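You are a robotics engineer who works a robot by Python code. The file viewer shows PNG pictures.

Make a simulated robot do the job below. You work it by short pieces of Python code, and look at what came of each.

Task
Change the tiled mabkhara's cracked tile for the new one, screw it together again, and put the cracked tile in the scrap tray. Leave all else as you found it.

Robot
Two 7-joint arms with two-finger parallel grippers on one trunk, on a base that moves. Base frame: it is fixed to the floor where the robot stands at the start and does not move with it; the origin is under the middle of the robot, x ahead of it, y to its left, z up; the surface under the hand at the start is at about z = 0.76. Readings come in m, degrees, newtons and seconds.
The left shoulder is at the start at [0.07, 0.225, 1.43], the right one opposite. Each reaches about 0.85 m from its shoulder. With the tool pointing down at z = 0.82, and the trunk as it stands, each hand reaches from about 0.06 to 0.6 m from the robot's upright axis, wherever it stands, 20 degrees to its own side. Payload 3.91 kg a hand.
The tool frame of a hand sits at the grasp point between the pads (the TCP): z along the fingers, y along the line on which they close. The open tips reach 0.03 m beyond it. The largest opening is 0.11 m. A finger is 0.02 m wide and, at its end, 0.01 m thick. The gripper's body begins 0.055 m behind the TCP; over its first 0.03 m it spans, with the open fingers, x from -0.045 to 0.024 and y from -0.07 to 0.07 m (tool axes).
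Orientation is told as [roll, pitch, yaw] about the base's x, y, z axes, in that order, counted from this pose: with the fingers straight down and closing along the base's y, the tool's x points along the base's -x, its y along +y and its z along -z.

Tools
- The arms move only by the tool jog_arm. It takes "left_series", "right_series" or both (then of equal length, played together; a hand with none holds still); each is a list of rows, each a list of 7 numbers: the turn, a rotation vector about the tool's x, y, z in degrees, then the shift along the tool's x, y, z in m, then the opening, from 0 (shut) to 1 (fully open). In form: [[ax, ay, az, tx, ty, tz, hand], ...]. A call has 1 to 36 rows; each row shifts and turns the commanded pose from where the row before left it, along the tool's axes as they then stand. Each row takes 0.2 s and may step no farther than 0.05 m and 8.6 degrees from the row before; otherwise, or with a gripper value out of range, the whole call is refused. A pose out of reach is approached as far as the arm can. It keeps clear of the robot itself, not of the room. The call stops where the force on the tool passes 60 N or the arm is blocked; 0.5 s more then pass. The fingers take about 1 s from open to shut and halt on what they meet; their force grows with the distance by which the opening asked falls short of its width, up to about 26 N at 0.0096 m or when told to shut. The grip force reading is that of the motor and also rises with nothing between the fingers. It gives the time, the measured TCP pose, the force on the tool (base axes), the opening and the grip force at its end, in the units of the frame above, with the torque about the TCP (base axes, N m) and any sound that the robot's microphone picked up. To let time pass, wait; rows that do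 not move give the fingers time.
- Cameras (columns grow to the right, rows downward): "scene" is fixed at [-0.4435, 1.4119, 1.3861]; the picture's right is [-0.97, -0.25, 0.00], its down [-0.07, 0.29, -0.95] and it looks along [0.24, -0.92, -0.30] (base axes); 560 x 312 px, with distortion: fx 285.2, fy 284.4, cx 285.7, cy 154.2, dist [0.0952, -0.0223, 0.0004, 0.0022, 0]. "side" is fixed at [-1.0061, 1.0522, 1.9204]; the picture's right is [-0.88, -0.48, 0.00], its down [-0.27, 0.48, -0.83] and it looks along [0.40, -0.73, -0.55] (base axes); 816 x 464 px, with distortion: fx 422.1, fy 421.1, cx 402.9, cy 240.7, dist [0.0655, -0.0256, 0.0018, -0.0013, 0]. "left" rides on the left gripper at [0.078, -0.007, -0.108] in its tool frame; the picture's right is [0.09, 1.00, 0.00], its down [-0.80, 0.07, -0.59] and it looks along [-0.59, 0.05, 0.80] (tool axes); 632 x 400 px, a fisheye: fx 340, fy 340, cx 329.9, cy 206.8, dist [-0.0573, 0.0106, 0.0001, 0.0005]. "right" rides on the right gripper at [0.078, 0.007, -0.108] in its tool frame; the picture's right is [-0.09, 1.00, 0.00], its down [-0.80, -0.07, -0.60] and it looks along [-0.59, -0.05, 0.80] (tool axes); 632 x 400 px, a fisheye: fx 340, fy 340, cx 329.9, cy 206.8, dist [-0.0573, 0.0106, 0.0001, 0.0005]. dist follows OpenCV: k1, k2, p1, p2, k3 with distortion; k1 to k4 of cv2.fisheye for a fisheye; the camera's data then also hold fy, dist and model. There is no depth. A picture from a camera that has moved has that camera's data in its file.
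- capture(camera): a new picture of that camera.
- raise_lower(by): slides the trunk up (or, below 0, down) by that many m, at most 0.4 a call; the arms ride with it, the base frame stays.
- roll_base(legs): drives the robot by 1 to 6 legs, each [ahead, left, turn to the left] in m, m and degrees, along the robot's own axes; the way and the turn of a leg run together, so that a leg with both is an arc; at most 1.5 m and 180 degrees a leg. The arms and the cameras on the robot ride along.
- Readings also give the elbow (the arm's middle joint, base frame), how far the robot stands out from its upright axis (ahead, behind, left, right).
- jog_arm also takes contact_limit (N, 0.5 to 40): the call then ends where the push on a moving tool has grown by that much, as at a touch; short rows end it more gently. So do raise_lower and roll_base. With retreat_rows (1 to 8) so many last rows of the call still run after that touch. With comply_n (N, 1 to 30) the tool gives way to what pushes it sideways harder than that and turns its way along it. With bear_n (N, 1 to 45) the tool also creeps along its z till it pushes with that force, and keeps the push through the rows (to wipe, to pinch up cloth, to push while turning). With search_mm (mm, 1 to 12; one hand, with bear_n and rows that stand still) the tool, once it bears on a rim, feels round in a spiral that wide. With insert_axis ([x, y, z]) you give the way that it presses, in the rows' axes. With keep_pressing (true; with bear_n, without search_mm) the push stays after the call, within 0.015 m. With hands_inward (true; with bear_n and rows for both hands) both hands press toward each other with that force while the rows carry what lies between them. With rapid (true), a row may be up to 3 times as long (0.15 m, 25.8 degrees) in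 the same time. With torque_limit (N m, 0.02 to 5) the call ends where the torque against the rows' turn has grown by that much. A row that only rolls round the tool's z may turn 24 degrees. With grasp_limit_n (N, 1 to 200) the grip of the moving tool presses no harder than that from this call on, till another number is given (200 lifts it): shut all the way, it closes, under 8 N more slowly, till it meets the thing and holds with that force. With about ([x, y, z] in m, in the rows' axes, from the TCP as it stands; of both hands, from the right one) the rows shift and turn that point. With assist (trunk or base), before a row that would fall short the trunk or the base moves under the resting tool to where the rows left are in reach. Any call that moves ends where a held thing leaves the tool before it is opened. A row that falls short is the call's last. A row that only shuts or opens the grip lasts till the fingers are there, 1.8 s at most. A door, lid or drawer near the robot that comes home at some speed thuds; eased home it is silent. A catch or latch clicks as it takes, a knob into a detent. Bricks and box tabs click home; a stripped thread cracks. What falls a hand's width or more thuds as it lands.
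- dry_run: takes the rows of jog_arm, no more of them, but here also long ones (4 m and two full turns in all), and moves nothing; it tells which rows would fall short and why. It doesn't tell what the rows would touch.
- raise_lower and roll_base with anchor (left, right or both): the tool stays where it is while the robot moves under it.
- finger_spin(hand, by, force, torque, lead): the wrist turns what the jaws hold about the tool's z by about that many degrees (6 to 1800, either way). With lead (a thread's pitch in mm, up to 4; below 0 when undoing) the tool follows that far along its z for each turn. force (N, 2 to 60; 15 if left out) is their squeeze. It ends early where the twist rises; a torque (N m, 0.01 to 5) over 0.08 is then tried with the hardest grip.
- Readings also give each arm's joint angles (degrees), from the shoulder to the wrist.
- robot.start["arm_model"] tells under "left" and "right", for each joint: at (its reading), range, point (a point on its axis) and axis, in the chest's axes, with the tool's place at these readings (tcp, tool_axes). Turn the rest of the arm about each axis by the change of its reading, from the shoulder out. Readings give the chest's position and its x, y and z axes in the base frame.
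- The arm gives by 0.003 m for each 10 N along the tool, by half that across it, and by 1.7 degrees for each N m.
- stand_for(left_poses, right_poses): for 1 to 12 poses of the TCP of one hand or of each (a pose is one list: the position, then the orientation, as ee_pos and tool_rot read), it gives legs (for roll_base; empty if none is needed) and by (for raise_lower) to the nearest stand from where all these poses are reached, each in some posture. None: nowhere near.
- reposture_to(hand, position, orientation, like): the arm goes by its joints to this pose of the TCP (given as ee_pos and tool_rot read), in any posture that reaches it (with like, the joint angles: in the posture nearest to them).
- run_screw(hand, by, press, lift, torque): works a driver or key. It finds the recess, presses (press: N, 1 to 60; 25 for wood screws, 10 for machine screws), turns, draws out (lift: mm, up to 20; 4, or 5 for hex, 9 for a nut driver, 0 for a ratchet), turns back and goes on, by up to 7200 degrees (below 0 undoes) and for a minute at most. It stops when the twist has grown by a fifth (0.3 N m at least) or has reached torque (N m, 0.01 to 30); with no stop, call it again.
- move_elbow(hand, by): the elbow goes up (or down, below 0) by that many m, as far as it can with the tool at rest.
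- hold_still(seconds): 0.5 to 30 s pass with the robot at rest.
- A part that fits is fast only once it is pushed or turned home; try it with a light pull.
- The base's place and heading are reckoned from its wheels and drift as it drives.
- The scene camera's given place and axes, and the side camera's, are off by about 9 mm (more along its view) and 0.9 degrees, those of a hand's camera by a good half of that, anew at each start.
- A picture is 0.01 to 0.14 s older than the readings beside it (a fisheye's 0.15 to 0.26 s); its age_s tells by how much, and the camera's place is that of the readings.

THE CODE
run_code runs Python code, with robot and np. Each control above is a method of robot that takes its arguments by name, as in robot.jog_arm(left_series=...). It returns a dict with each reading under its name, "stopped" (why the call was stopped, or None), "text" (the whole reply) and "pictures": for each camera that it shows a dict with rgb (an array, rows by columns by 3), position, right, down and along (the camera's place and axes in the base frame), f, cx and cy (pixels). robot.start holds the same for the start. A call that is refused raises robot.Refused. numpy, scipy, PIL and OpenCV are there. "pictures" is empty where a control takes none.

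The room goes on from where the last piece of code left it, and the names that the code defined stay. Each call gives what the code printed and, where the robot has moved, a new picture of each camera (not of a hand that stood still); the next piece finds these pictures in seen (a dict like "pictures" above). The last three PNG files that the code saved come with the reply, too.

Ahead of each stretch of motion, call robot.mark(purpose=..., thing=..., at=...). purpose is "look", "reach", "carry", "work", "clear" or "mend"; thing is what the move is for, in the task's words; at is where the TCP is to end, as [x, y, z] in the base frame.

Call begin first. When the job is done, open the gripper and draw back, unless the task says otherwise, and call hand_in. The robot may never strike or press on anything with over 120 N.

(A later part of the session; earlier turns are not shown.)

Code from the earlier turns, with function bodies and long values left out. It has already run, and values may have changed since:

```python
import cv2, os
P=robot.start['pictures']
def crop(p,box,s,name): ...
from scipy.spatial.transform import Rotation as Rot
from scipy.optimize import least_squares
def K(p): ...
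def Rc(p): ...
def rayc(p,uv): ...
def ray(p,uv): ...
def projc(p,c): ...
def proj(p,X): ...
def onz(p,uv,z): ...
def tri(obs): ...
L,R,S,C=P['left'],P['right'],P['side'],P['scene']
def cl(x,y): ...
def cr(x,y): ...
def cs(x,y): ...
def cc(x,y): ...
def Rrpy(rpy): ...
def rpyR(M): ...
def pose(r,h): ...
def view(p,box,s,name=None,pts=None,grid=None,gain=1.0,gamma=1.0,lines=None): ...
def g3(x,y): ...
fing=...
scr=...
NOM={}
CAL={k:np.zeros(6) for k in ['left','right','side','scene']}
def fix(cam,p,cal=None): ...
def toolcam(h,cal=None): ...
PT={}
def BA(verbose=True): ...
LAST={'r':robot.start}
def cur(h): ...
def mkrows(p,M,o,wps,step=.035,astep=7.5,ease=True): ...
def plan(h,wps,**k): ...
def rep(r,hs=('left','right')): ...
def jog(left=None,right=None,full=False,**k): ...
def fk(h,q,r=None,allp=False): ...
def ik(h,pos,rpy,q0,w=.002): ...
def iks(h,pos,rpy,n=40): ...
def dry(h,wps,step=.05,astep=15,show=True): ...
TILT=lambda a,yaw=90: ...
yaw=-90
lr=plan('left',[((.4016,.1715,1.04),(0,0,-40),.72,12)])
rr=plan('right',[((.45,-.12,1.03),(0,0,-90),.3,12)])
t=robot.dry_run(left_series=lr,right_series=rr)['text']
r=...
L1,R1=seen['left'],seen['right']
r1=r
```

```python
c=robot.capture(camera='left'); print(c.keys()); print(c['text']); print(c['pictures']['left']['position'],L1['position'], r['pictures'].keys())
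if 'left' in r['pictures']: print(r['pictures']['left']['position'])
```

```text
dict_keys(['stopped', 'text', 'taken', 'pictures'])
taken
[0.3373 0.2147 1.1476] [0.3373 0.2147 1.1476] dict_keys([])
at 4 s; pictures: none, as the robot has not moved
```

```python
def rd(show=True):
    r=robot.hold_still(seconds=.5); LAST['r']=r
    if show: rep(r)
    return r
r=rd()
for h in ('left','right'):
    c=robot.capture(camera=h)['pictures'][h]; p,M=pose(r,h); print(h,c['position'],M.T@(c['position']-p),np.degrees(Rot.from_matrix(NOM[h][1].T@M.T@Rc(c)).as_rotvec()), fk(h,r[h+'_joint angles'])[0]-p)
```

```text
t 4.2 stopped None
left [0.4009, 0.1706, 1.0409] [0.1, 0.1, -39.9] F [-0.1, -0.2, -0.3] T [0.01, -0.01, 0.0] gap 0.079 0.1 q [75.5, 45.3, -97.3, 109.4, -76.6, -15.6, 113.1]
right [0.4505, -0.1198, 1.0299] [-0.2, 0.1, -90.0] F [-0.7, -0.3, 0.7] T [-0.01, -0.02, -0.03] gap 0.0331 0.1 q [8.1, 6.5, -27.2, 102.0, 31.0, -108.7, 86.8]
left [0.3373 0.2149 1.1476] [ 0.0774 -0.0066 -0.1066] [ 0.0718  0.0437 -0.1039] [-0.0022 -0.0023  0.0013]
right [ 0.4581 -0.0431  1.1398] [ 0.0769  0.0072 -0.1098] [ 0.0067  0.0561 -0.0541] [-0.0029 -0.0021  0.0026]
at 4 s; pictures: scene, side
```

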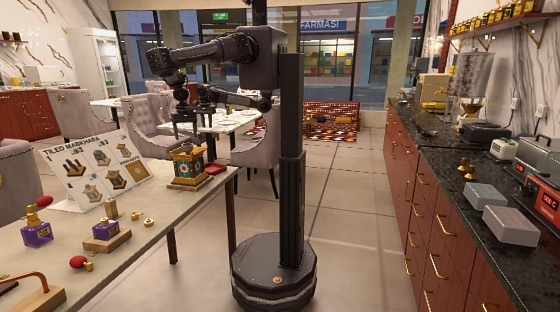

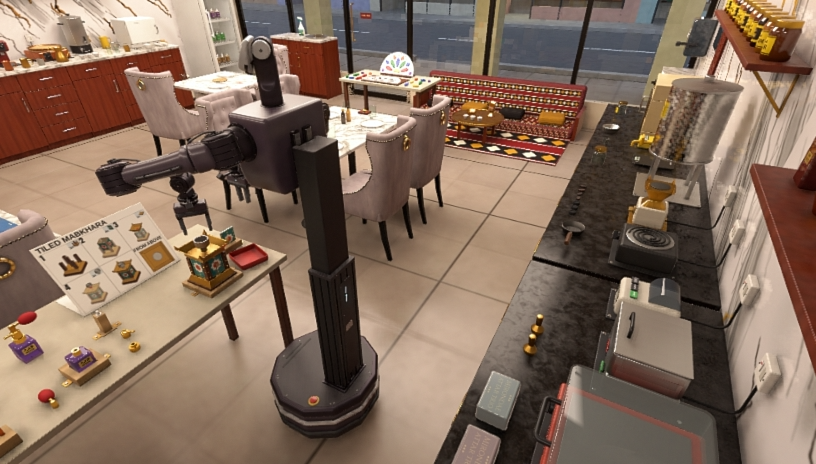

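```python
view(R,(400,0,632,160),6,'a.png',grid=20,gamma=.8)
view(R,(240,0,420,170),7,'b.png',grid=20,gamma=.8)
view(L,(10,20,250,230),6,'c.png',grid=20,gamma=.8)
```

```text
at 4 s; pictures: a.png, b.png, c.png
```

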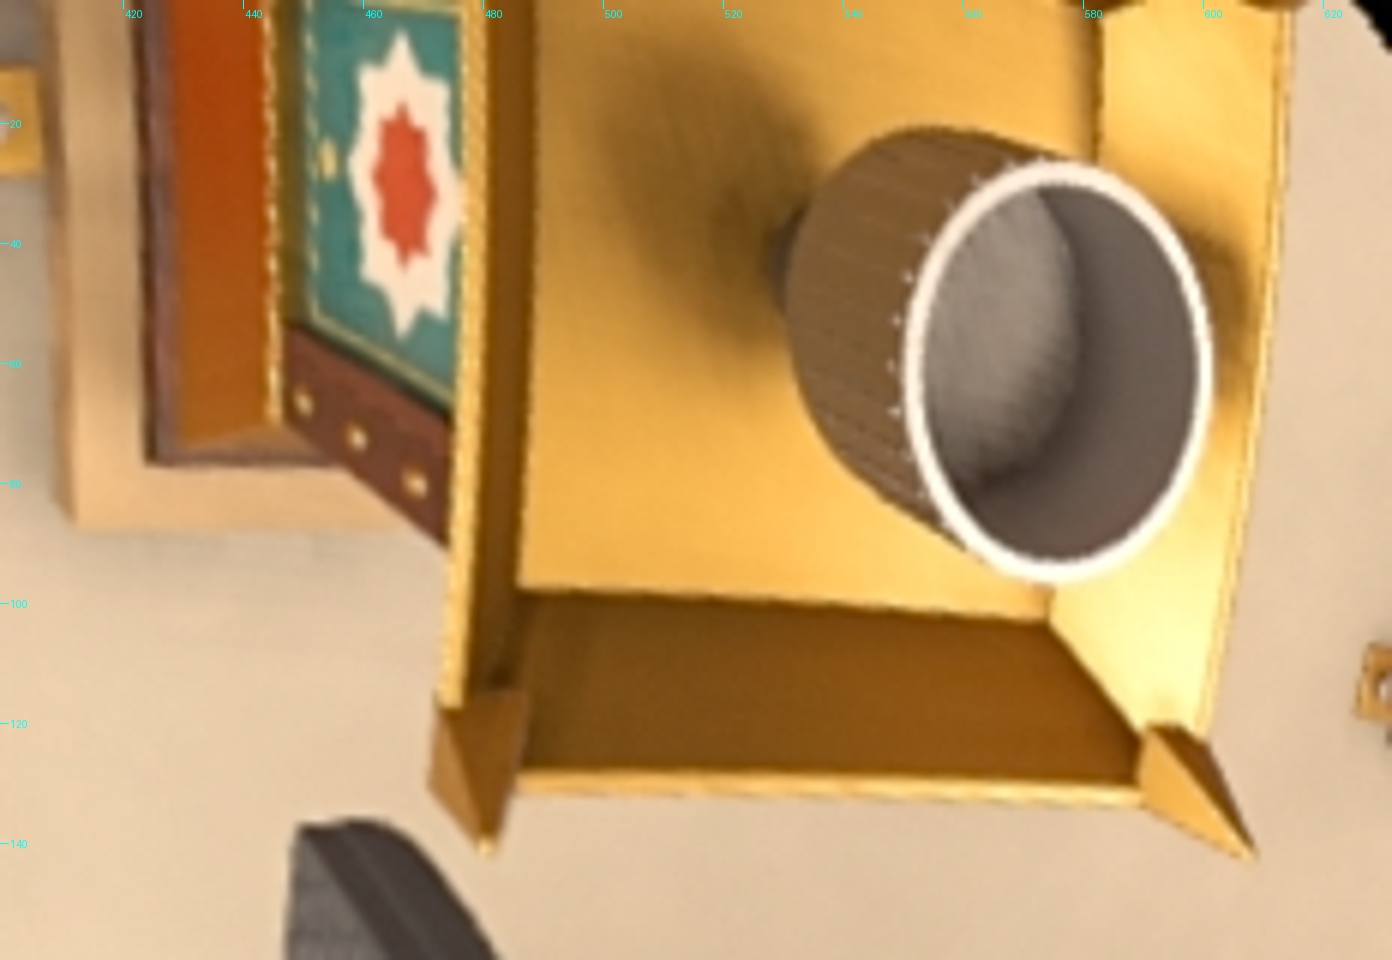

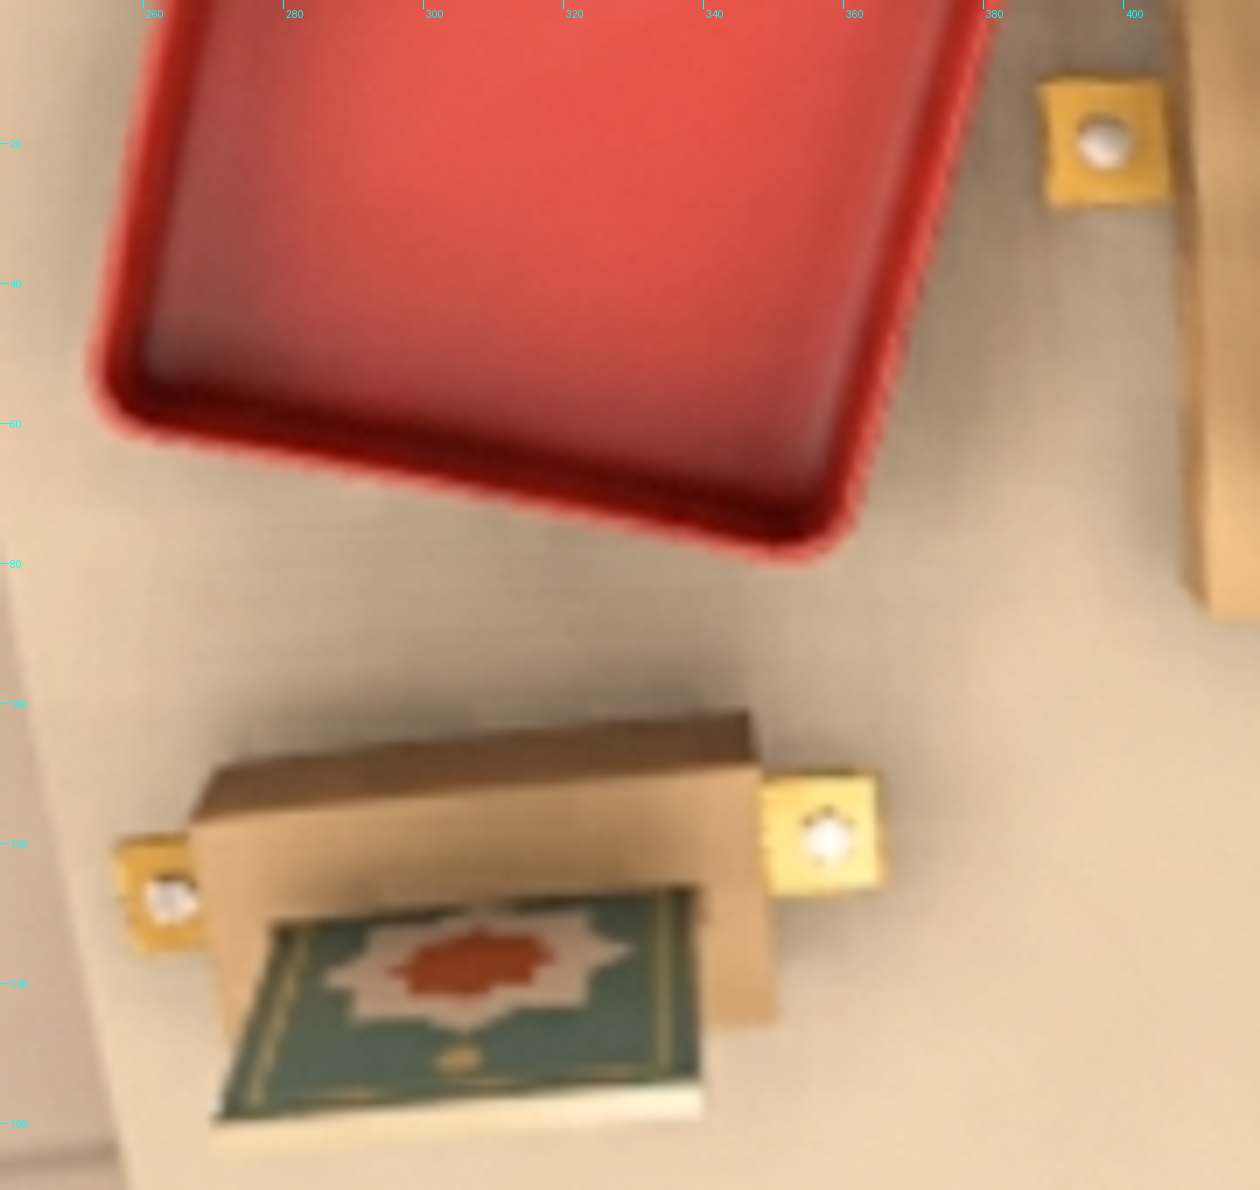

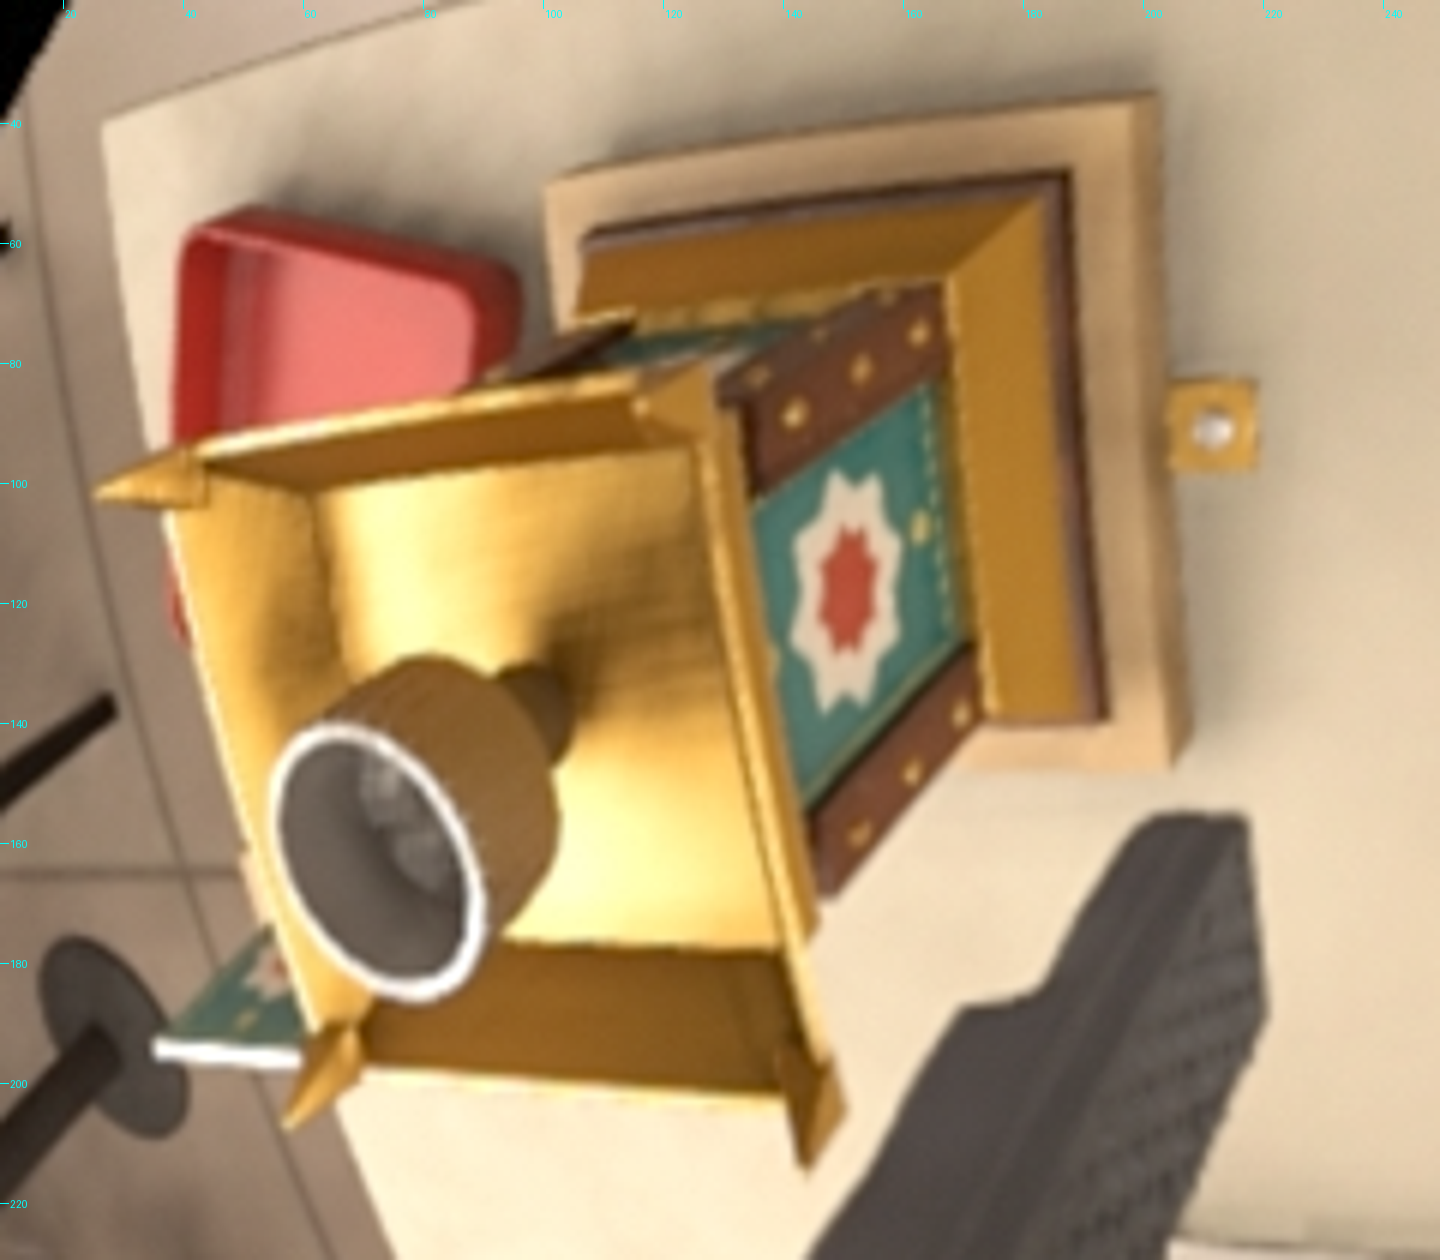

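```python
def mk(box,s): return lambda x,y:(box[0]+x/s-.5,box[1]+y/s-.5)
la=mk((100,0),5); lb=mk((280,0),5); rc=mk((150,0),5); ra=mk((400,0),6); rb=mk((240,0),7); lc=mk((10,20),6)
NOMT={'left':np.array([.0775,-.007,-.108]),'right':np.array([.0775,.007,-.108])}
VW={}  # name -> dict(cam, pic, pose)
def addview(n,cam,pic,r=None,grp=0):
    VW[n]=dict(cam=cam,pic=pic,pose=pose(r,cam) if r else None,grp=grp,err=np.zeros(6))
addview('L0','left',L,robot.start); addview('R0','right',R,robot.start); addview('L1','left',L1,r1); addview('R1','right',R1,r1); addview('S','side',S); addview('C','scene',C)
OB={'sp_pm':{'L0':lc(288,1128),'R0':ra(488,855),'S':cs(390,145),'L1':la(1048,1276)},
'sp_pp':{'L0':lc(807,1170),'R0':ra(1255,858),'S':cs(92,312),'C':cc(155,205),'L1':lb(995,820)},
'sp_mm':{'L0':lc(95,494),'S':cs(645,215),'C':cc(730,130),'L1':la(369,587)},
'fl_mm':{'L0':lc(314,494),'L1':la(668,495)},
'fl_mp':{'L0':lc(694,449),'L1':lb(352,74)},
'fl_pp':{'L1':lb(732,643),'R0':ra(1048,620)},
'fl_pm':{'L1':lb(183,966),'R0':ra(518,587)},
'tile_m':{'L0':lc(154,1043),'R0':rb(215,1122),'R1':rc(1364,180)},
'tile_p':{'R0':rb(702,1082),'L1':la(859,1307)},
'tile_bp':{'R0':rb(697,886),'L1':la(889,1114)},
'tile_bm':{'R0':rb(273,924),'R1':rc(1272,140)},
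'st_scr':{'R0':rb(172,900),'R1':rc(1269,230)},
'st_a':{'R0':rb(192,822),'R1':rc(1174,194)},
'st_tab':{'R0':rb(112,842),'R1':rc(1216,268)},
'scr_p':{'L0':lc(1213,429),'S':cs(297,790),'C':cc(355,785),'L1':lb(604,108)},
'tab_pp':{'L0':lc(1259,470),'L1':lb(663,128)},
'tab_mp':{'L0':lc(1256,380),'L1':lb(612,52)},
'b_mp':{'L0':lc(1133,101),'S':cs(462,790),'C':cc(585,745)},
'b_mm':{'L0':lc(545,184),'S':cs(780,575),'C':cc(818,572),'L1':la(620,289)},
'b_pp':{'L0':lc(1173,768),'S':cs(172,680),'C':cc(165,705)},
'tab':{'L0':lc(102,124),'S':(1146/4-.5,190+258/4-.5),'C':(20+1092/5-.5,110+287/5-.5),'L1':la(44,640),'R1':rc(161,451)},
'tabfar':{'S':(790/4-.5,190+137/4-.5),'R1':(608.5,79.5)},
}
CIRC={'cup':{'L1':[lb(22,720),lb(502,720),lb(262,932),lb(262,497),lb(90,870),lb(430,872)],
 'R0':[ra(904,375),ra(1214,370),ra(1052,160),ra(1055,583)],
 'L0':[lc(268,820),lc(488,900),lc(340,722),lc(415,1002)]}}
FING=[('left',.1103,fing['left']),('right',.110,fing['right']),('left',.079,[la(745,786),la(754,945),lb(682,844),lb(645,995)]),('right',.0331,[rc(718,736),None,rc(1095,706),None])]
MT={'left':np.zeros(6),'right':np.zeros(6),'side':np.zeros(6),'scene':np.zeros(6)}
MT['left'][:3]=CAL['left'][:3]
GRP={0:np.zeros(3)}
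def camtool(h,mt=None):
    c=(mt or MT)[h]; M=NOM[h][1]; return NOMT[h]+M@c[:3],M@Rot.from_rotvec(c[3:]).as_matrix()
def mkcam(pic,t,M):
    q=dict(pic); q['position']=t; q['right'],q['down'],q['along']=M.T; return q
def vcam(n,mt=None,err=None):
    v=VW[n]; mt=mt or MT
    if v['pose'] is None: return fix(v['cam'],v['pic'],mt)
    e=v['err'] if err is None else err
    p,M=v['pose']; p=p+e[:3]; M=Rot.from_rotvec(e[3:]).as_matrix()@M
    t,N=camtool(v['cam'],mt); return mkcam(v['pic'],p+M@t,M@N)
def TC(h): return mkcam(P[h],*camtool(h))
CI={'cup':np.array([.4016,.1715,.9724,.024])}
LEVEL=[['sp_pm','sp_pp','sp_mm'],['fl_mm','fl_mp','fl_pp','fl_pm'],['tab','tabfar'],['b_mp','b_mm','b_pp'],['scr_p','st_scr'],['tab_pp','tab_mp','st_tab'],['tile_m','tile_p']]
def BA2(verbose=True,sp=.0015):
    names=list(OB); cams=list(MT); hv=[v for v in VW if VW[v]['pose'] is not None]; cs_=list(CIRC)
    x0=np.concatenate([MT[c] for c in cams]+[[.025,.0436,-.0642,.025,.0239,-.0643],[0.0095,0.03]]+[VW[v]['err'] for v in hv]+[CI[c] for c in cs_]+[PT[n] if n in PT else tri([(vcam(v),uv) for v,uv in OB[n].items()])[0] for n in names])
    def un(x):
        mt={c:x[6*i:6*i+6] for i,c in enumerate(cams)}; k=32
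        er={v:x[k+6*i:k+6*i+6] for i,v in enumerate(hv)}; k+=6*len(hv)
        ci={c:x[k+4*i:k+4*i+4] for i,c in enumerate(cs_)}; k+=4*len(cs_)
        return mt,x[24:30],x[30:32],er,ci,{n:x[k+3*i:k+3+3*i] for i,n in enumerate(names)}
    def f(x,show=False):
        mt,s,fg,er,ci,pts=un(x); r=[]
        for c in cams:
            k=1 if c in('left','right') else 1.8
            r+=list(mt[c][:3]/(.004*k))+list(mt[c][3:]/(np.radians(.4)*k))
        r+=[(fg[0]-.01)/.001,(fg[1]-.03)/.0007]
        for v in hv:
            r+=list(er[v][:3]/(sp*np.array([1,1,1]) if VW[v]['grp']==0 else np.array([.005,.005,sp])))+list(er[v][3:]/np.radians([.2,.2,.2 if VW[v]['grp']==0 else .5]))
        for h in('left','right'):
            tc=mkcam(P[h],*camtool(h,mt))
            e2=proj(tc,[s[:3]*[1,-1,1],s[3:]*[1,-1,1],s[3:],s[:3]])-scr[h]; r+=list(e2.ravel()/.5)
            for hh,g,uv in FING:
                if hh!=h: continue
                T=[(a*fg[0],b*g/2,fg[1]) for b in(-1,1) for a in (1,-1)]; pr=proj(tc,T)
                e=[pr[i]-uv[i] for i in range(4) if uv[i] is not None]; r+=list(np.ravel(e)/.7)
                if show: print(h,g,np.round(e,1).tolist())
        FV={v:vcam(v,mt,er.get(v)) for v in VW}
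        es={n:{} for n in names}
        for v in VW:
            ns=[n for n in names if v in OB[n]]
            if not ns: continue
            e=proj(FV[v],[pts[n] for n in ns])-[OB[n][v] for n in ns]; r+=list(e.ravel()/.6)
            if show:
                for n,ee in zip(ns,e): es[n][v]=ee.round(1).tolist()
        if show:
            for n in names: print(n,pts[n].round(4),es[n])
        for c in cs_:
            for v,uvs in CIRC[c].items():
                o=FV[v]['position']; D=RAYS[c,v]@Rc(FV[v]).T; X=o+D*((ci[c][2]-o[2])/D[:,2])[:,None]
                e=np.hypot(*(X[:,:2]-ci[c][:2]).T)-ci[c][3]; r+=list(e/.0004)
                if show: print(c,v,(e*1000).round(1))
        for g in LEVEL:
            z=np.array([pts[n][2] for n in g]); r+=list((z-z.mean())/.0005)
        return np.array(r)
    RAYS={(c,v):np.array([rayc(VW[v]['pic'],uv) for uv in CIRC[c][v]]) for c in cs_ for v in CIRC[c]}
    o=least_squares(f,x0,loss='soft_l1',f_scale=2,x_scale=.001,max_nfev=40)
    mt,s,fg,er,ci,pts=un(o.x); MT.update(mt); PT.update(pts); CI.update(ci)
    for v in hv: VW[v]['err']=er[v]
    if verbose:
        f(o.x,True); print(s,fg,ci)
        for c in cams: print(c,(mt[c][:3]*1000).round(1),np.degrees(mt[c][3:]).round(2))
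        for v in hv:
            p,M=VW[v]['pose']; print(v,(er[v][:3]*1000).round(1),np.degrees(er[v][3:]).round(2),'cam-given',((VW[v]['pic']['position']-p-M@NOMT[VW[v]['cam']])*1000).round(1))
import time; t0=time.time(); BA2(); print(time.time()-t0)
```

```text
left 0.1103 [[-0.2, -0.2], [-0.1, -0.3], [-0.2, -0.5], [0.4, 0.2]]
left 0.079 [[0.1, -0.2], [0.0, 0.7], [-0.0, -0.3], [-0.3, 0.8]]
right 0.11 [[-0.3, -0.1], [-0.1, -0.2], [-0.2, 0.2], [-0.1, -1.0]]
right 0.0331 [[1.5, 0.3], [-0.8, 0.5]]
sp_pm [0.473  0.1    0.9608] {'L0': [0.1, 0.1], 'R0': [0.0, -0.5], 'L1': [0.1, 0.5], 'S': [0.1, -0.2]}
sp_pp [0.4725 0.2427 0.961 ] {'L0': [-0.2, 1.1], 'R0': [-0.2, 0.0], 'L1': [-0.2, -0.7], 'S': [-0.1, -0.3], 'C': [-0.1, 0.5]}
sp_mm [0.3298 0.1001 0.961 ] {'L0': [0.0, -0.2], 'L1': [-0.1, 0.2], 'S': [-0.8, 1.4], 'C': [0.1, 0.3]}
fl_mm [0.3506 0.121  0.918 ] {'L0': [-0.2, 0.1], 'L1': [0.1, -0.1]}
fl_mp [0.3506 0.2225 0.9181] {'L0': [-0.1, -0.2], 'L1': [0.1, 0.1]}
fl_pp [0.4521 0.223  0.9181] {'R0': [-0.1, 0.1], 'L1': [0.0, -0.1]}
fl_pm [0.4523 0.1208 0.9181] {'R0': [0.0, -0.2], 'L1': [0.1, 0.1]}
tile_m [ 0.5279 -0.0799  0.8625] {'L0': [0.3, -0.1], 'R0': [-0.3, 0.0], 'R1': [0.0, -0.2]}
tile_p [ 0.5287 -0.0066  0.8624] {'R0': [0.2, 0.3], 'L1': [-0.4, -0.1]}
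tile_bp [ 0.5274 -0.0061  0.7899] {'R0': [0.0, 0.1], 'L1': [-0.1, -0.1]}
tile_bm [ 0.5273 -0.0809  0.7891] {'R0': [0.0, 0.0], 'R1': [-0.0, 0.0]}
st_scr [ 0.5315 -0.1053  0.7609] {'R0': [0.0, -0.1], 'R1': [0.1, 0.0]}
st_a [ 0.5066 -0.0925  0.7877] {'R0': [-0.1, -0.0], 'R1': [0.0, -0.1]}
st_tab [ 0.5194 -0.1151  0.7579] {'R0': [0.4, -0.0], 'R1': [-0.0, 0.3]}
scr_p [0.4007 0.2684 0.7609] {'L0': [0.4, -0.2], 'L1': [-0.0, 0.2], 'S': [0.3, -0.5], 'C': [0.0, -0.3]}
tab_pp [0.4123 0.2783 0.7579] {'L0': [0.0, -0.3], 'L1': [0.1, 0.2]}
tab_mp [0.3901 0.2782 0.7578] {'L0': [-0.1, 0.3], 'L1': [-0.1, -0.3]}
b_mp [0.3159 0.2562 0.7775] {'L0': [-0.2, 0.1], 'S': [-0.1, 0.9], 'C': [0.0, 0.2]}
b_mm [0.3167 0.0858 0.7774] {'L0': [-0.2, -0.0], 'L1': [0.2, -0.1], 'S': [0.2, -0.3], 'C': [0.1, -0.1]}
b_pp [0.4849 0.2565 0.7774] {'L0': [0.1, -0.1], 'S': [0.1, -0.2], 'C': [-0.2, -0.3]}
tab [ 0.2632 -0.1273  0.7556] {'L0': [-0.1, -0.1], 'L1': [0.1, 0.1], 'R1': [-0.0, -0.1], 'S': [0.4, 0.2], 'C': [-0.0, -0.1]}
tabfar [ 0.8637 -0.1255  0.7555] {'R1': [-0.1, -0.0], 'S': [-0.1, -0.3]}
cup L1 [-0.3 -0.3  0.   0.2  0.1  0.1]
cup R0 [-0.2 -0.2 -0.3 -0.4]
cup L0 [0.2 0.3 0.2 0.4]
[ 0.024   0.0441 -0.0633  0.024   0.0242 -0.0633] [0.0092 0.0299] {'cup': array([0.4015, 0.1715, 0.9746, 0.0275])}
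left [-0.6 -6.1 -3.3] [-0.05 -0.11  0.49]
right [-0.5  1.9  1.2] [ 0.19 -0.31 -0.12]
side [-0.2  3.5 -1.3] [0.02 0.31 0.38]
scene [-0.5  3.2  1. ] [-0.62 -0.04 -0.18]
L0 [-0.4 -1.   0.8] [ 0.06  0.09 -0.08] cam-given [ 0.6 -0.8  2.3]
R0 [-0.7 -0.4 -0. ] [ 0.08  0.01 -0.01] cam-given [0.1 0.3 2. ]
L1 [ 0.3  0.8 -0.5] [-0.07  0.01  0.11] cam-given [ 0.1  0.3 -1.6]
R1 [ 0.9  0.5 -0. ] [-0.   -0.05 -0.03] cam-given [ 0.4 -0.5  1.8]
3.41263747215271
at 4 s; pictures: none, as the robot has not moved
```

```python
CX,CY=.4015,.1717
def edgefit(obs):
    # obs: (view, uv, axis, sign): ray must cross the line at half-width w, height z
    def f(x):
        r=[]
        for v,uv,ax,sg in obs:
            X=onz(vcam(v),uv,x[1]); r.append(sg*(X[ax]-(CX,CY)[ax])-x[0])
        return np.array(r)*1000
    o=least_squares(f,[.065,.945]); return o.x,o.fun.round(1)
print('inner rim',edgefit([('L1',lb(903,695),1,1),('L1',lb(487,3),1,1),('L1',lb(876,782),0,1),('L1',lb(212,1153),0,1),('L1',la(492,590),1,-1),('L1',la(1018,1140),1,-1),('L1',la(495,492),0,-1),('R0',ra(530,770),0,1),('R0',ra(1135,785),0,1),('R0',ra(465,700),1,-1),('L0',lc(370,1064),0,1),('L0',lc(205,457),0,-1)]))
print('outer rim',edgefit([('L1',lb(922,688),1,1),('L1',lb(512,3),1,1),('L1',lb(884,795),0,1),('L1',lb(217,1166),0,1),('L1',la(478,603),1,-1),('L1',la(1003,1154),1,-1),('L1',la(478,485),0,-1),('R0',ra(520,795),0,1),('R0',ra(1135,806),0,1),('R0',ra(440,690),1,-1),('L0',lc(365,1082),0,1),('L0',lc(200,442),0,-1)]))
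def circ(cx,cy,z,rad,n=60):
    a=np.linspace(0,2*np.pi,n); return np.c_[cx+rad*np.cos(a),cy+rad*np.sin(a),np.full(n,z)]
def sq(w,z,n=12,cx=None,cy=None):
    cx=CX if cx is None else cx; cy=CY if cy is None else cy
    c=np.array([[-1,-1],[1,-1],[1,1],[-1,1],[-1,-1]])*w
    return np.array([[cx+a[0]+(b[0]-a[0])*t,cy+a[1]+(b[1]-a[1])*t,z] for a,b in zip(c[:-1],c[1:]) for t in np.linspace(0,1,n)])
for v,box,s,n in(('L0',(10,20,250,230),5,'a.png'),('R0',(400,0,632,160),6,'b.png'),('C',(155,135,235,200),14,'c.png')):
    c=vcam(v); view(c,box,s,n,lines=[proj(c,x) for x in (circ(CX,CY,.9746,.0275),circ(CX,CY,.950,.0275),circ(CX,CY,.918,.011),sq(.055,.912))])
```

```text
inner rim (array([0.0689, 0.9418]), array([-0. ,  0. ,  0.6,  0.6,  0.5,  0.1,  0.2, -0.1, -0.4, -0.3, -1.3,  0.2]))
outer rim (array([0.072 , 0.9421]), array([-0.2, -0.6, -0.2, -0.1,  0.2,  0.5, -0.6,  0.3, -0.1,  0.5,  0.1,  0.3]))
at 4 s; pictures: a.png, b.png, c.png
```

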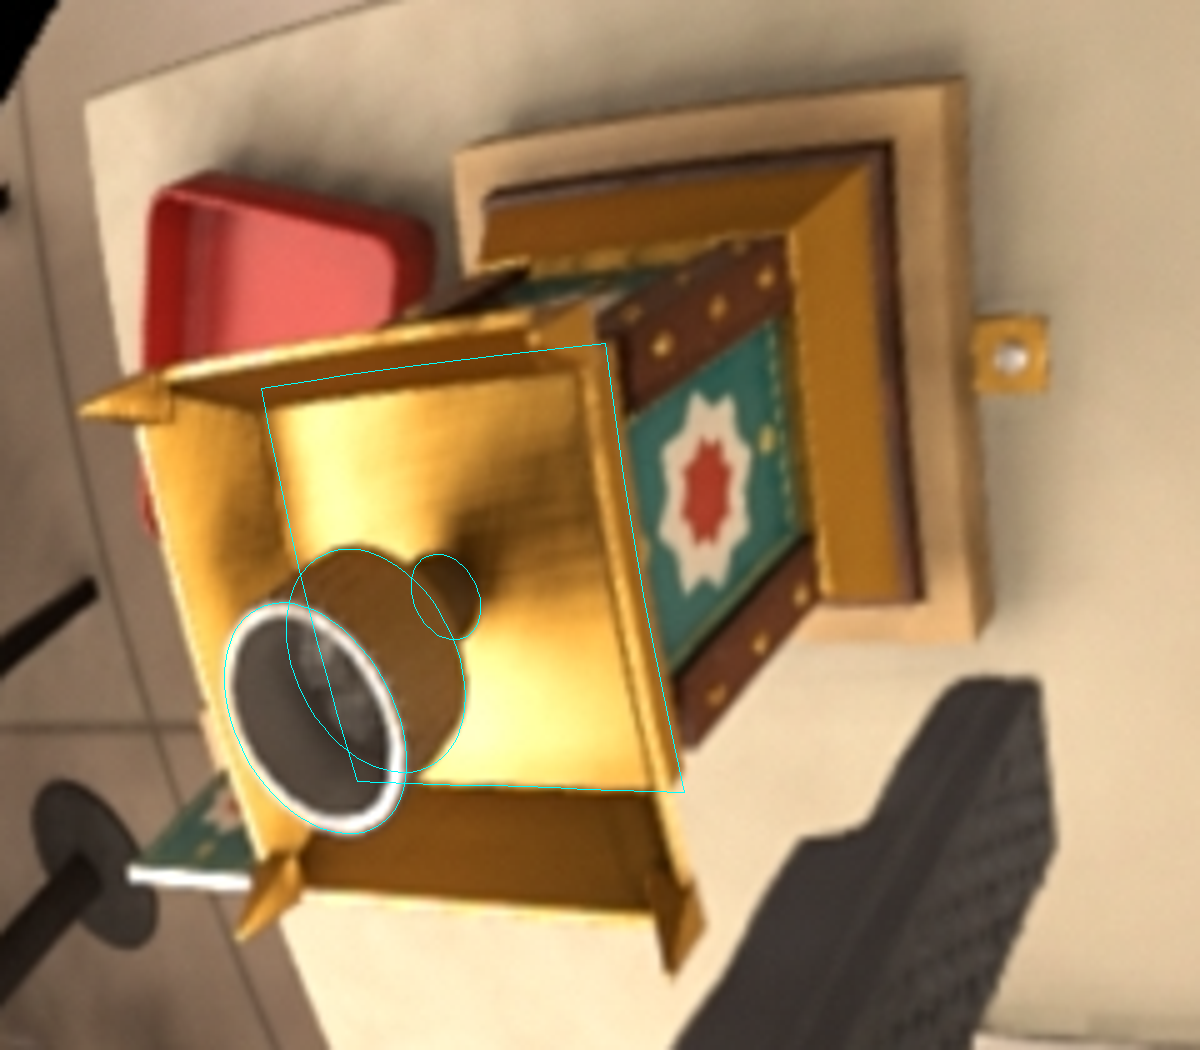

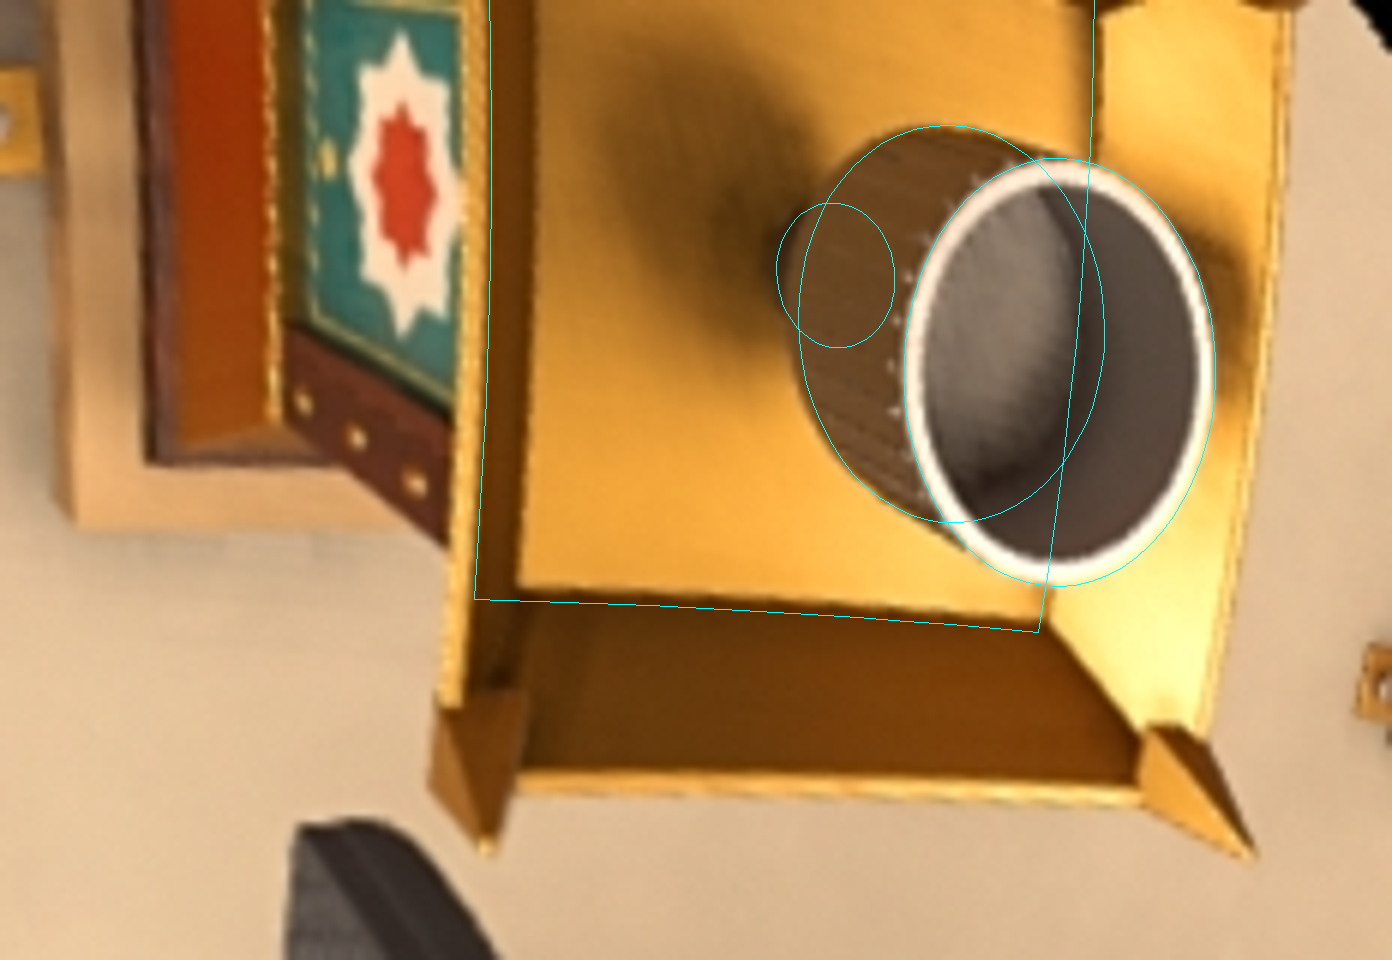

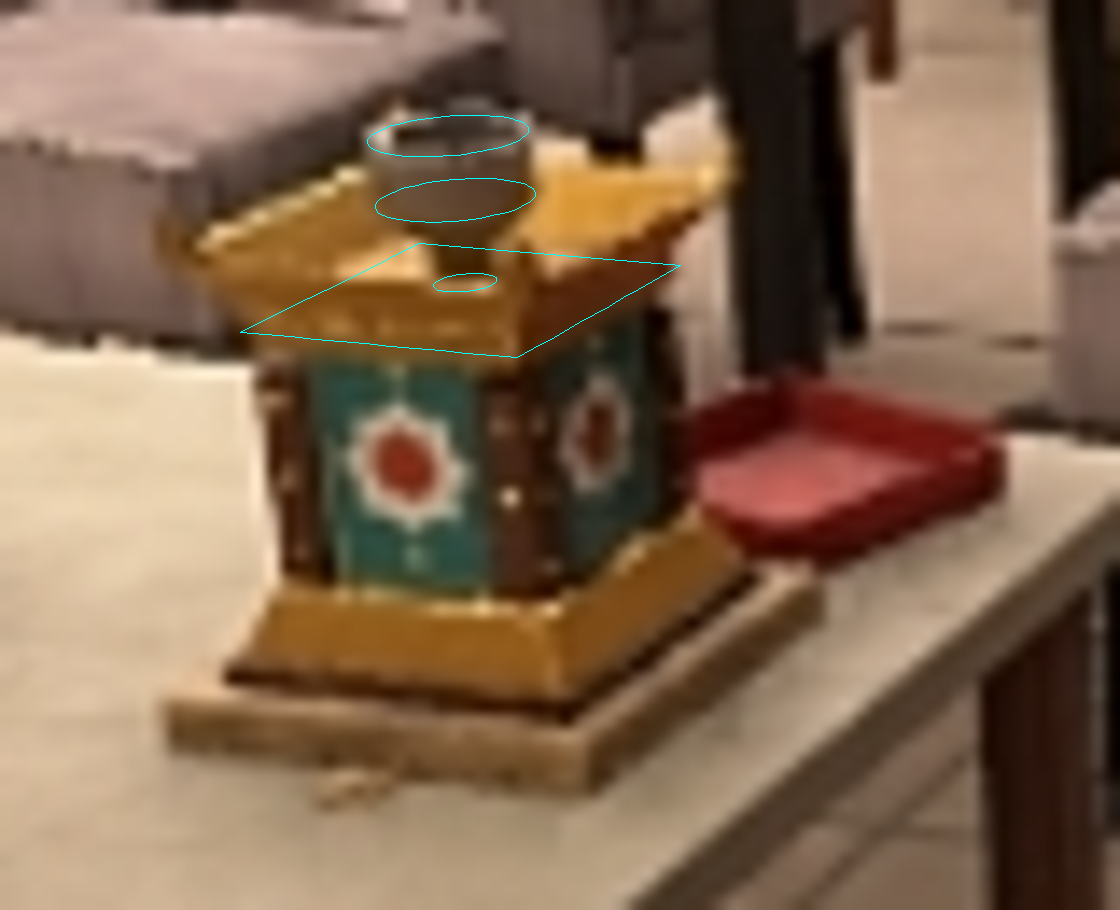

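```python
for d in (.14,.17):
    p,M=cur('left')
    lw=[((.4016,.1715-d,1.04),None,None,4),((.4016,.1715-d,.98),None,None,1),((.4016,.1715-d,1.04),None,None,1),((.52,.36-d,1.0),None,None,3),((.52,.36-d,.815),None,None,3),((.52,.36-d,.92),None,None,2),((.4015,.28-d,1.0),(-37,0,0),None,5),((.4015,.245-d,.948),(-37,0,0),None,1),((.4015,.245-d,1.0),(-37,0,0),None,1),((.38,.45-d,1.01),(-37,0,0),None,4)]
    lr=mkrows(p,M,1,lw)[0]
    rp,rM=cur('right')
    rr=mkrows(rp,rM,1,[((.45,-.12-d,1.03),None,None,4)])[0]
    rr+=[[0]*6+[1]]*(len(lr)-len(rr))
    print(d,robot.dry_run(left_series=lr,right_series=rr)['text'])
```

```text
0.14 every row is in reach
0.17 every row is in reach
at 4 s; pictures: scene, side
```

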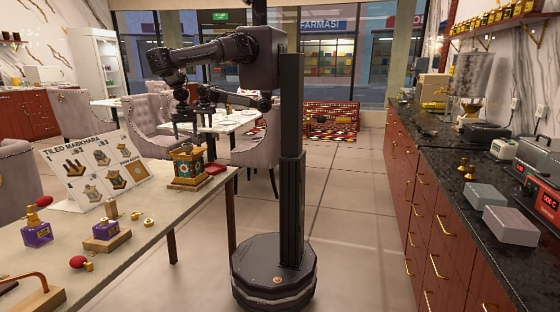

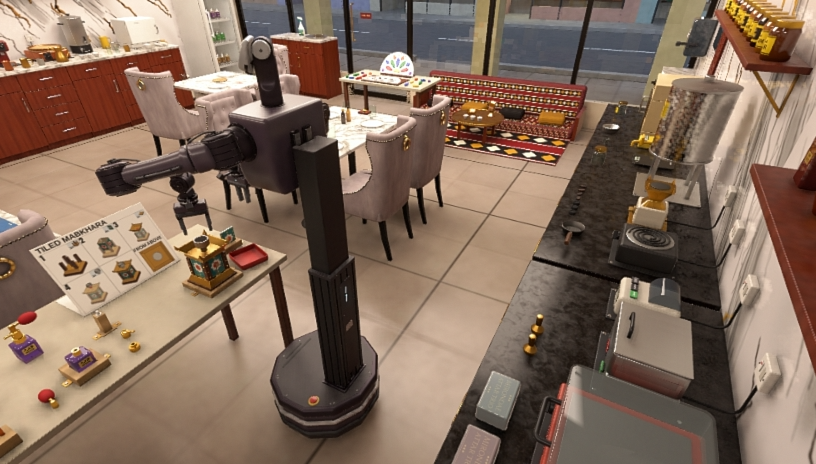

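```python
robot.mark(purpose='reach',thing="mabkhara's cup",at=[.4016,.1715,1.04])
r=robot.roll_base(legs=[[0,.16,0]],anchor='both'); LAST['r']=r; print(r['text'])
```

```text
t: 7.8
left_ee_pos: [0.4028, 0.1713, 1.0403]
left_tool_rot: [0.1, 0.1, -39.9]
left_force: [-0.1, 0.5, 0.3]
left_torque: [-0.04, 0.0, 0.02]
left_finger_gap: 0.079
left_finger_force: 0.1
left_joint angles: [74.8, 15.8, -95.8, 94.6, -81.3, -15.6, 128.6]
left_elbow: [0.3508, 0.4487, 1.3533]
right_ee_pos: [0.45, -0.1197, 1.03]
right_tool_rot: [-0.1, 0.1, -90.0]
right_force: [-0.4, 0.2, 0.1]
right_torque: [-0.01, -0.02, 0.02]
right_finger_gap: 0.0331
right_finger_force: 0.1
right_joint angles: [2.6, 8.7, -2.3, 104.5, 28.7, -108.8, 64.6]
right_elbow: [0.1039, -0.1097, 1.1311]
trunk travel left (down, up): [-0.926, 0.014]
robot x, y, heading: [-0.0029, 0.1594, 0.2]
stands out: [0.506, 0.265, 0.348, 0.33]
chest position: [0.006, 0.1614, 1.4316]
chest axes: [[1.0, 0.0007, -0.0038], [-0.0007, 1.0, -0.0003], [0.0038, 0.0003, 1.0]]
at 8 s; pictures: scene, side
```

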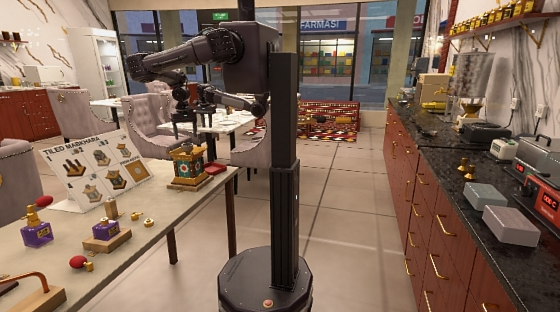

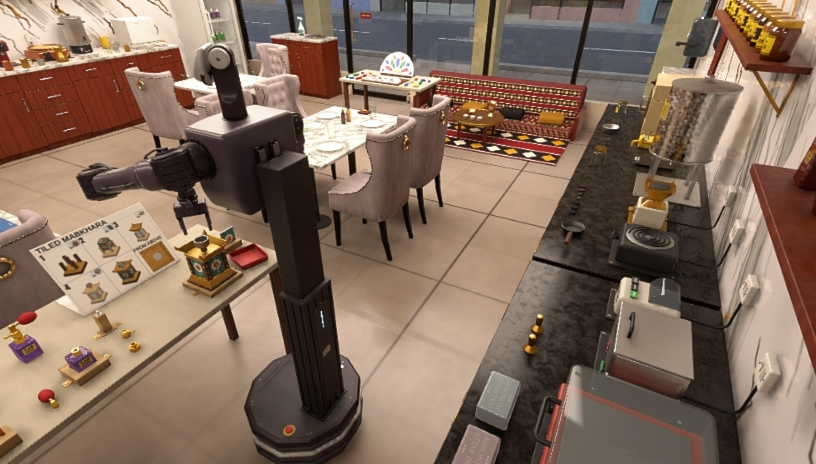

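```python
def cap(h): return robot.capture(camera=h)['pictures'][h]
def gray(p): return cv2.cvtColor(p['rgb'],cv2.COLOR_RGB2GRAY)
def track(p0,p1,uv,win=15):
    a=np.array(uv,np.float32).reshape(-1,1,2)
    b,st,er=cv2.calcOpticalFlowPyrLK(gray(p0),gray(p1),a,None,winSize=(win,win),maxLevel=1,criteria=(3,50,.001))
    return b[:,0].astype(float)
def solvepose(h,pic,r,X,uv,srot=.3,show=True):
    """true tool pose in the map from picture points; returns p, M"""
    p,M=pose(r,h); t,N=camtool(h)
    def cam(e):
        M2=Rot.from_rotvec(e[3:]).as_matrix()@M; return mkcam(pic,p+e[:3]+M2@t,M2@N)
    def f(e): return np.r_[(proj(cam(e),X)-uv).ravel()/.5,e[:3]/.01,e[3:]/np.radians(srot)]
    o=least_squares(f,np.zeros(6),loss='soft_l1',x_scale=.001); e=o.x
    if show: print(h,'true-reading mm',(e[:3]*1000).round(1),'deg',np.degrees(e[3:]).round(2),'res',(o.fun[:-6]*.5).round(1).tolist())
    return e,cam(e)
L2,R2=cap('left'),cap('right'); r2=r
for h,v,pic,nv in(('left','L1',L2,'L2'),('right','R1',R2,'R2')):
    ns=[n for n in OB if v in OB[n]]; uv=track(VW[v]['pic'],pic,[OB[n][v] for n in ns])
    print(ns,(uv-[OB[n][v] for n in ns]).round(1).tolist())
    e,c=solvepose(h,pic,r,[PT[n] for n in ns],uv)
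    p,M=pose(r,h); print('cam-given',(pic['position']-p-M@NOMT[h])*1000)
    if h=='left': eL,cL=e,c
    else: eR=e
view(L2,(200,20,460,260),5,'a.png',lines=[proj(cL,x) for x in (circ(CX,CY,.9746,.0275),sq(.051,.918),sq(.072,.942))])
```

```text
['sp_pm', 'sp_pp', 'sp_mm', 'fl_mm', 'fl_mp', 'fl_pp', 'fl_pm', 'tile_p', 'tile_bp', 'scr_p', 'tab_pp', 'tab_mp', 'b_mm', 'tab'] [[0.1, -0.5], [0.0, 0.0], [-0.4, 0.2], [-0.3, 0.1], [-0.1, 0.7], [0.1, 0.2], [0.1, 0.5], [-0.2, 0.1], [-0.4, 0.4], [-0.2, 0.1], [0.0, 0.2], [-0.3, 0.2], [1.2, 0.2], [-1.1, 0.8]]
left true-reading mm [-1.7 -0.3 -0.2] deg [0.07 0.08 0.02] res [0.0, 1.3, -0.1, -0.4, 0.1, 0.3, 0.2, 0.1, 0.2, -0.4, -0.1, -0.0, -0.1, -0.0, -0.3, 0.1, 0.1, -0.1, 0.1, 0.3, -0.1, 0.2, 0.1, -0.3, -1.3, -0.0, 0.9, -0.4]
cam-given [ 0.0217 -0.6766  1.7773]
['tile_m', 'tile_bm', 'st_scr', 'st_a', 'st_tab', 'tab', 'tabfar'] [[1.0, -0.3], [0.6, 0.2], [0.5, -0.1], [0.5, 0.4], [0.6, 4.3], [-26.6, -18.9], [-0.3, -0.7]]
right true-reading mm [-0.3 -0.  -3.6] deg [-0.02 -0.45  0.15] res [0.4, 0.1, -0.1, -0.3, -0.2, 0.2, -0.2, -0.5, -0.5, -3.9, 24.6, 19.0, 0.2, 1.1]
cam-given [ 0.3115 -0.6114  1.7773]
at 8 s; pictures: a.png
```

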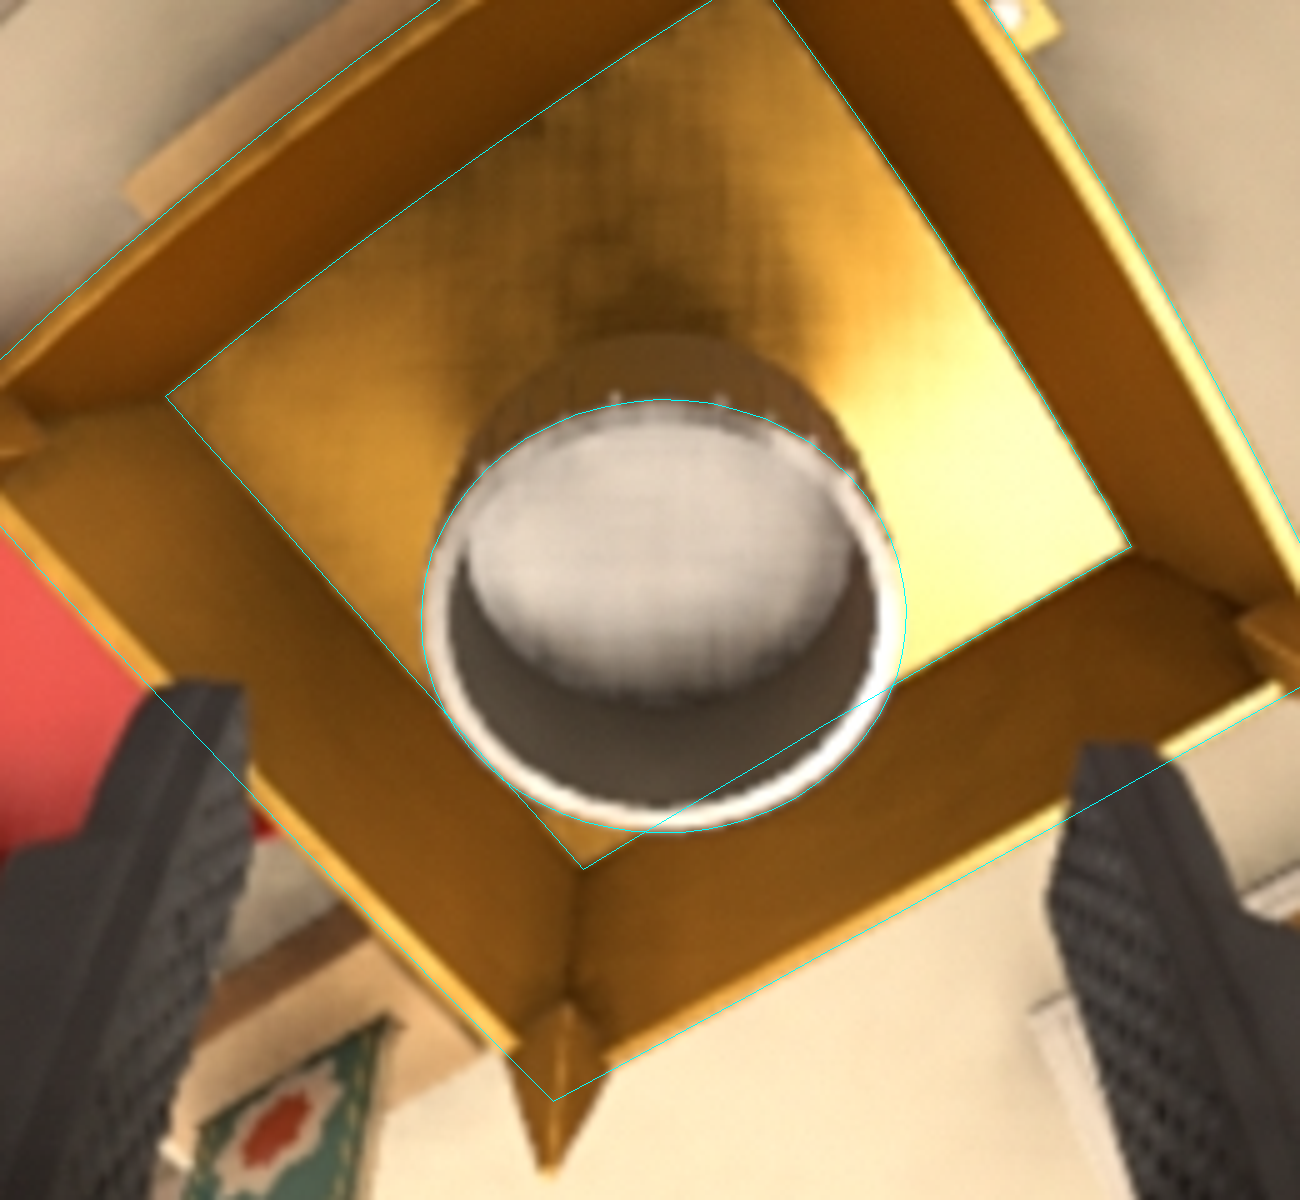

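```python
tgt=[.4032,.1718,.974]
lr=plan('left',[(tgt,(0,0,-90),.66,7)])
print(robot.dry_run(left_series=lr)['text'])
robot.mark(purpose='reach',thing="mabkhara's cup",at=tgt)
r=jog(lr,full=True)
```

```text
every row is in reach
t: 10.6
left_ee_pos: [0.4017, 0.1705, 0.9741]
left_tool_rot: [0.0, 0.1, -90.0]
left_force: [0.7, 0.1, -0.2]
left_torque: [0.0, -0.02, -0.03]
left_finger_gap: 0.073
left_finger_force: 0.1
left_joint angles: [79.8, 10.8, -114.6, 89.6, -63.5, -10.0, 78.7]
left_elbow: [0.3611, 0.4256, 1.3686]
right_ee_pos: [0.4497, -0.1207, 1.0313]
right_tool_rot: [-0.1, 0.2, -90.0]
right_force: [0.9, 0.1, -0.6]
right_torque: [0.01, 0.03, 0.01]
right_finger_gap: 0.0331
right_finger_force: 0.0
right_joint angles: [2.6, 8.8, -2.4, 104.7, 28.7, -109.1, 64.7]
right_elbow: [0.1049, -0.1106, 1.1349]
left joints allow a turn about the tool's z of: [270.0, -100.0]
trunk travel left (down, up): [-0.926, 0.014]
robot x, y, heading: [-0.0029, 0.1592, 0.2]
stands out: [0.506, 0.265, 0.333, 0.331]
chest position: [0.0053, 0.1609, 1.4293]
chest axes: [[1.0, 0.0007, -0.0037], [-0.0007, 1.0, 0.0007], [0.0037, -0.0007, 1.0]]
at 11 s; pictures: scene, left, side
```

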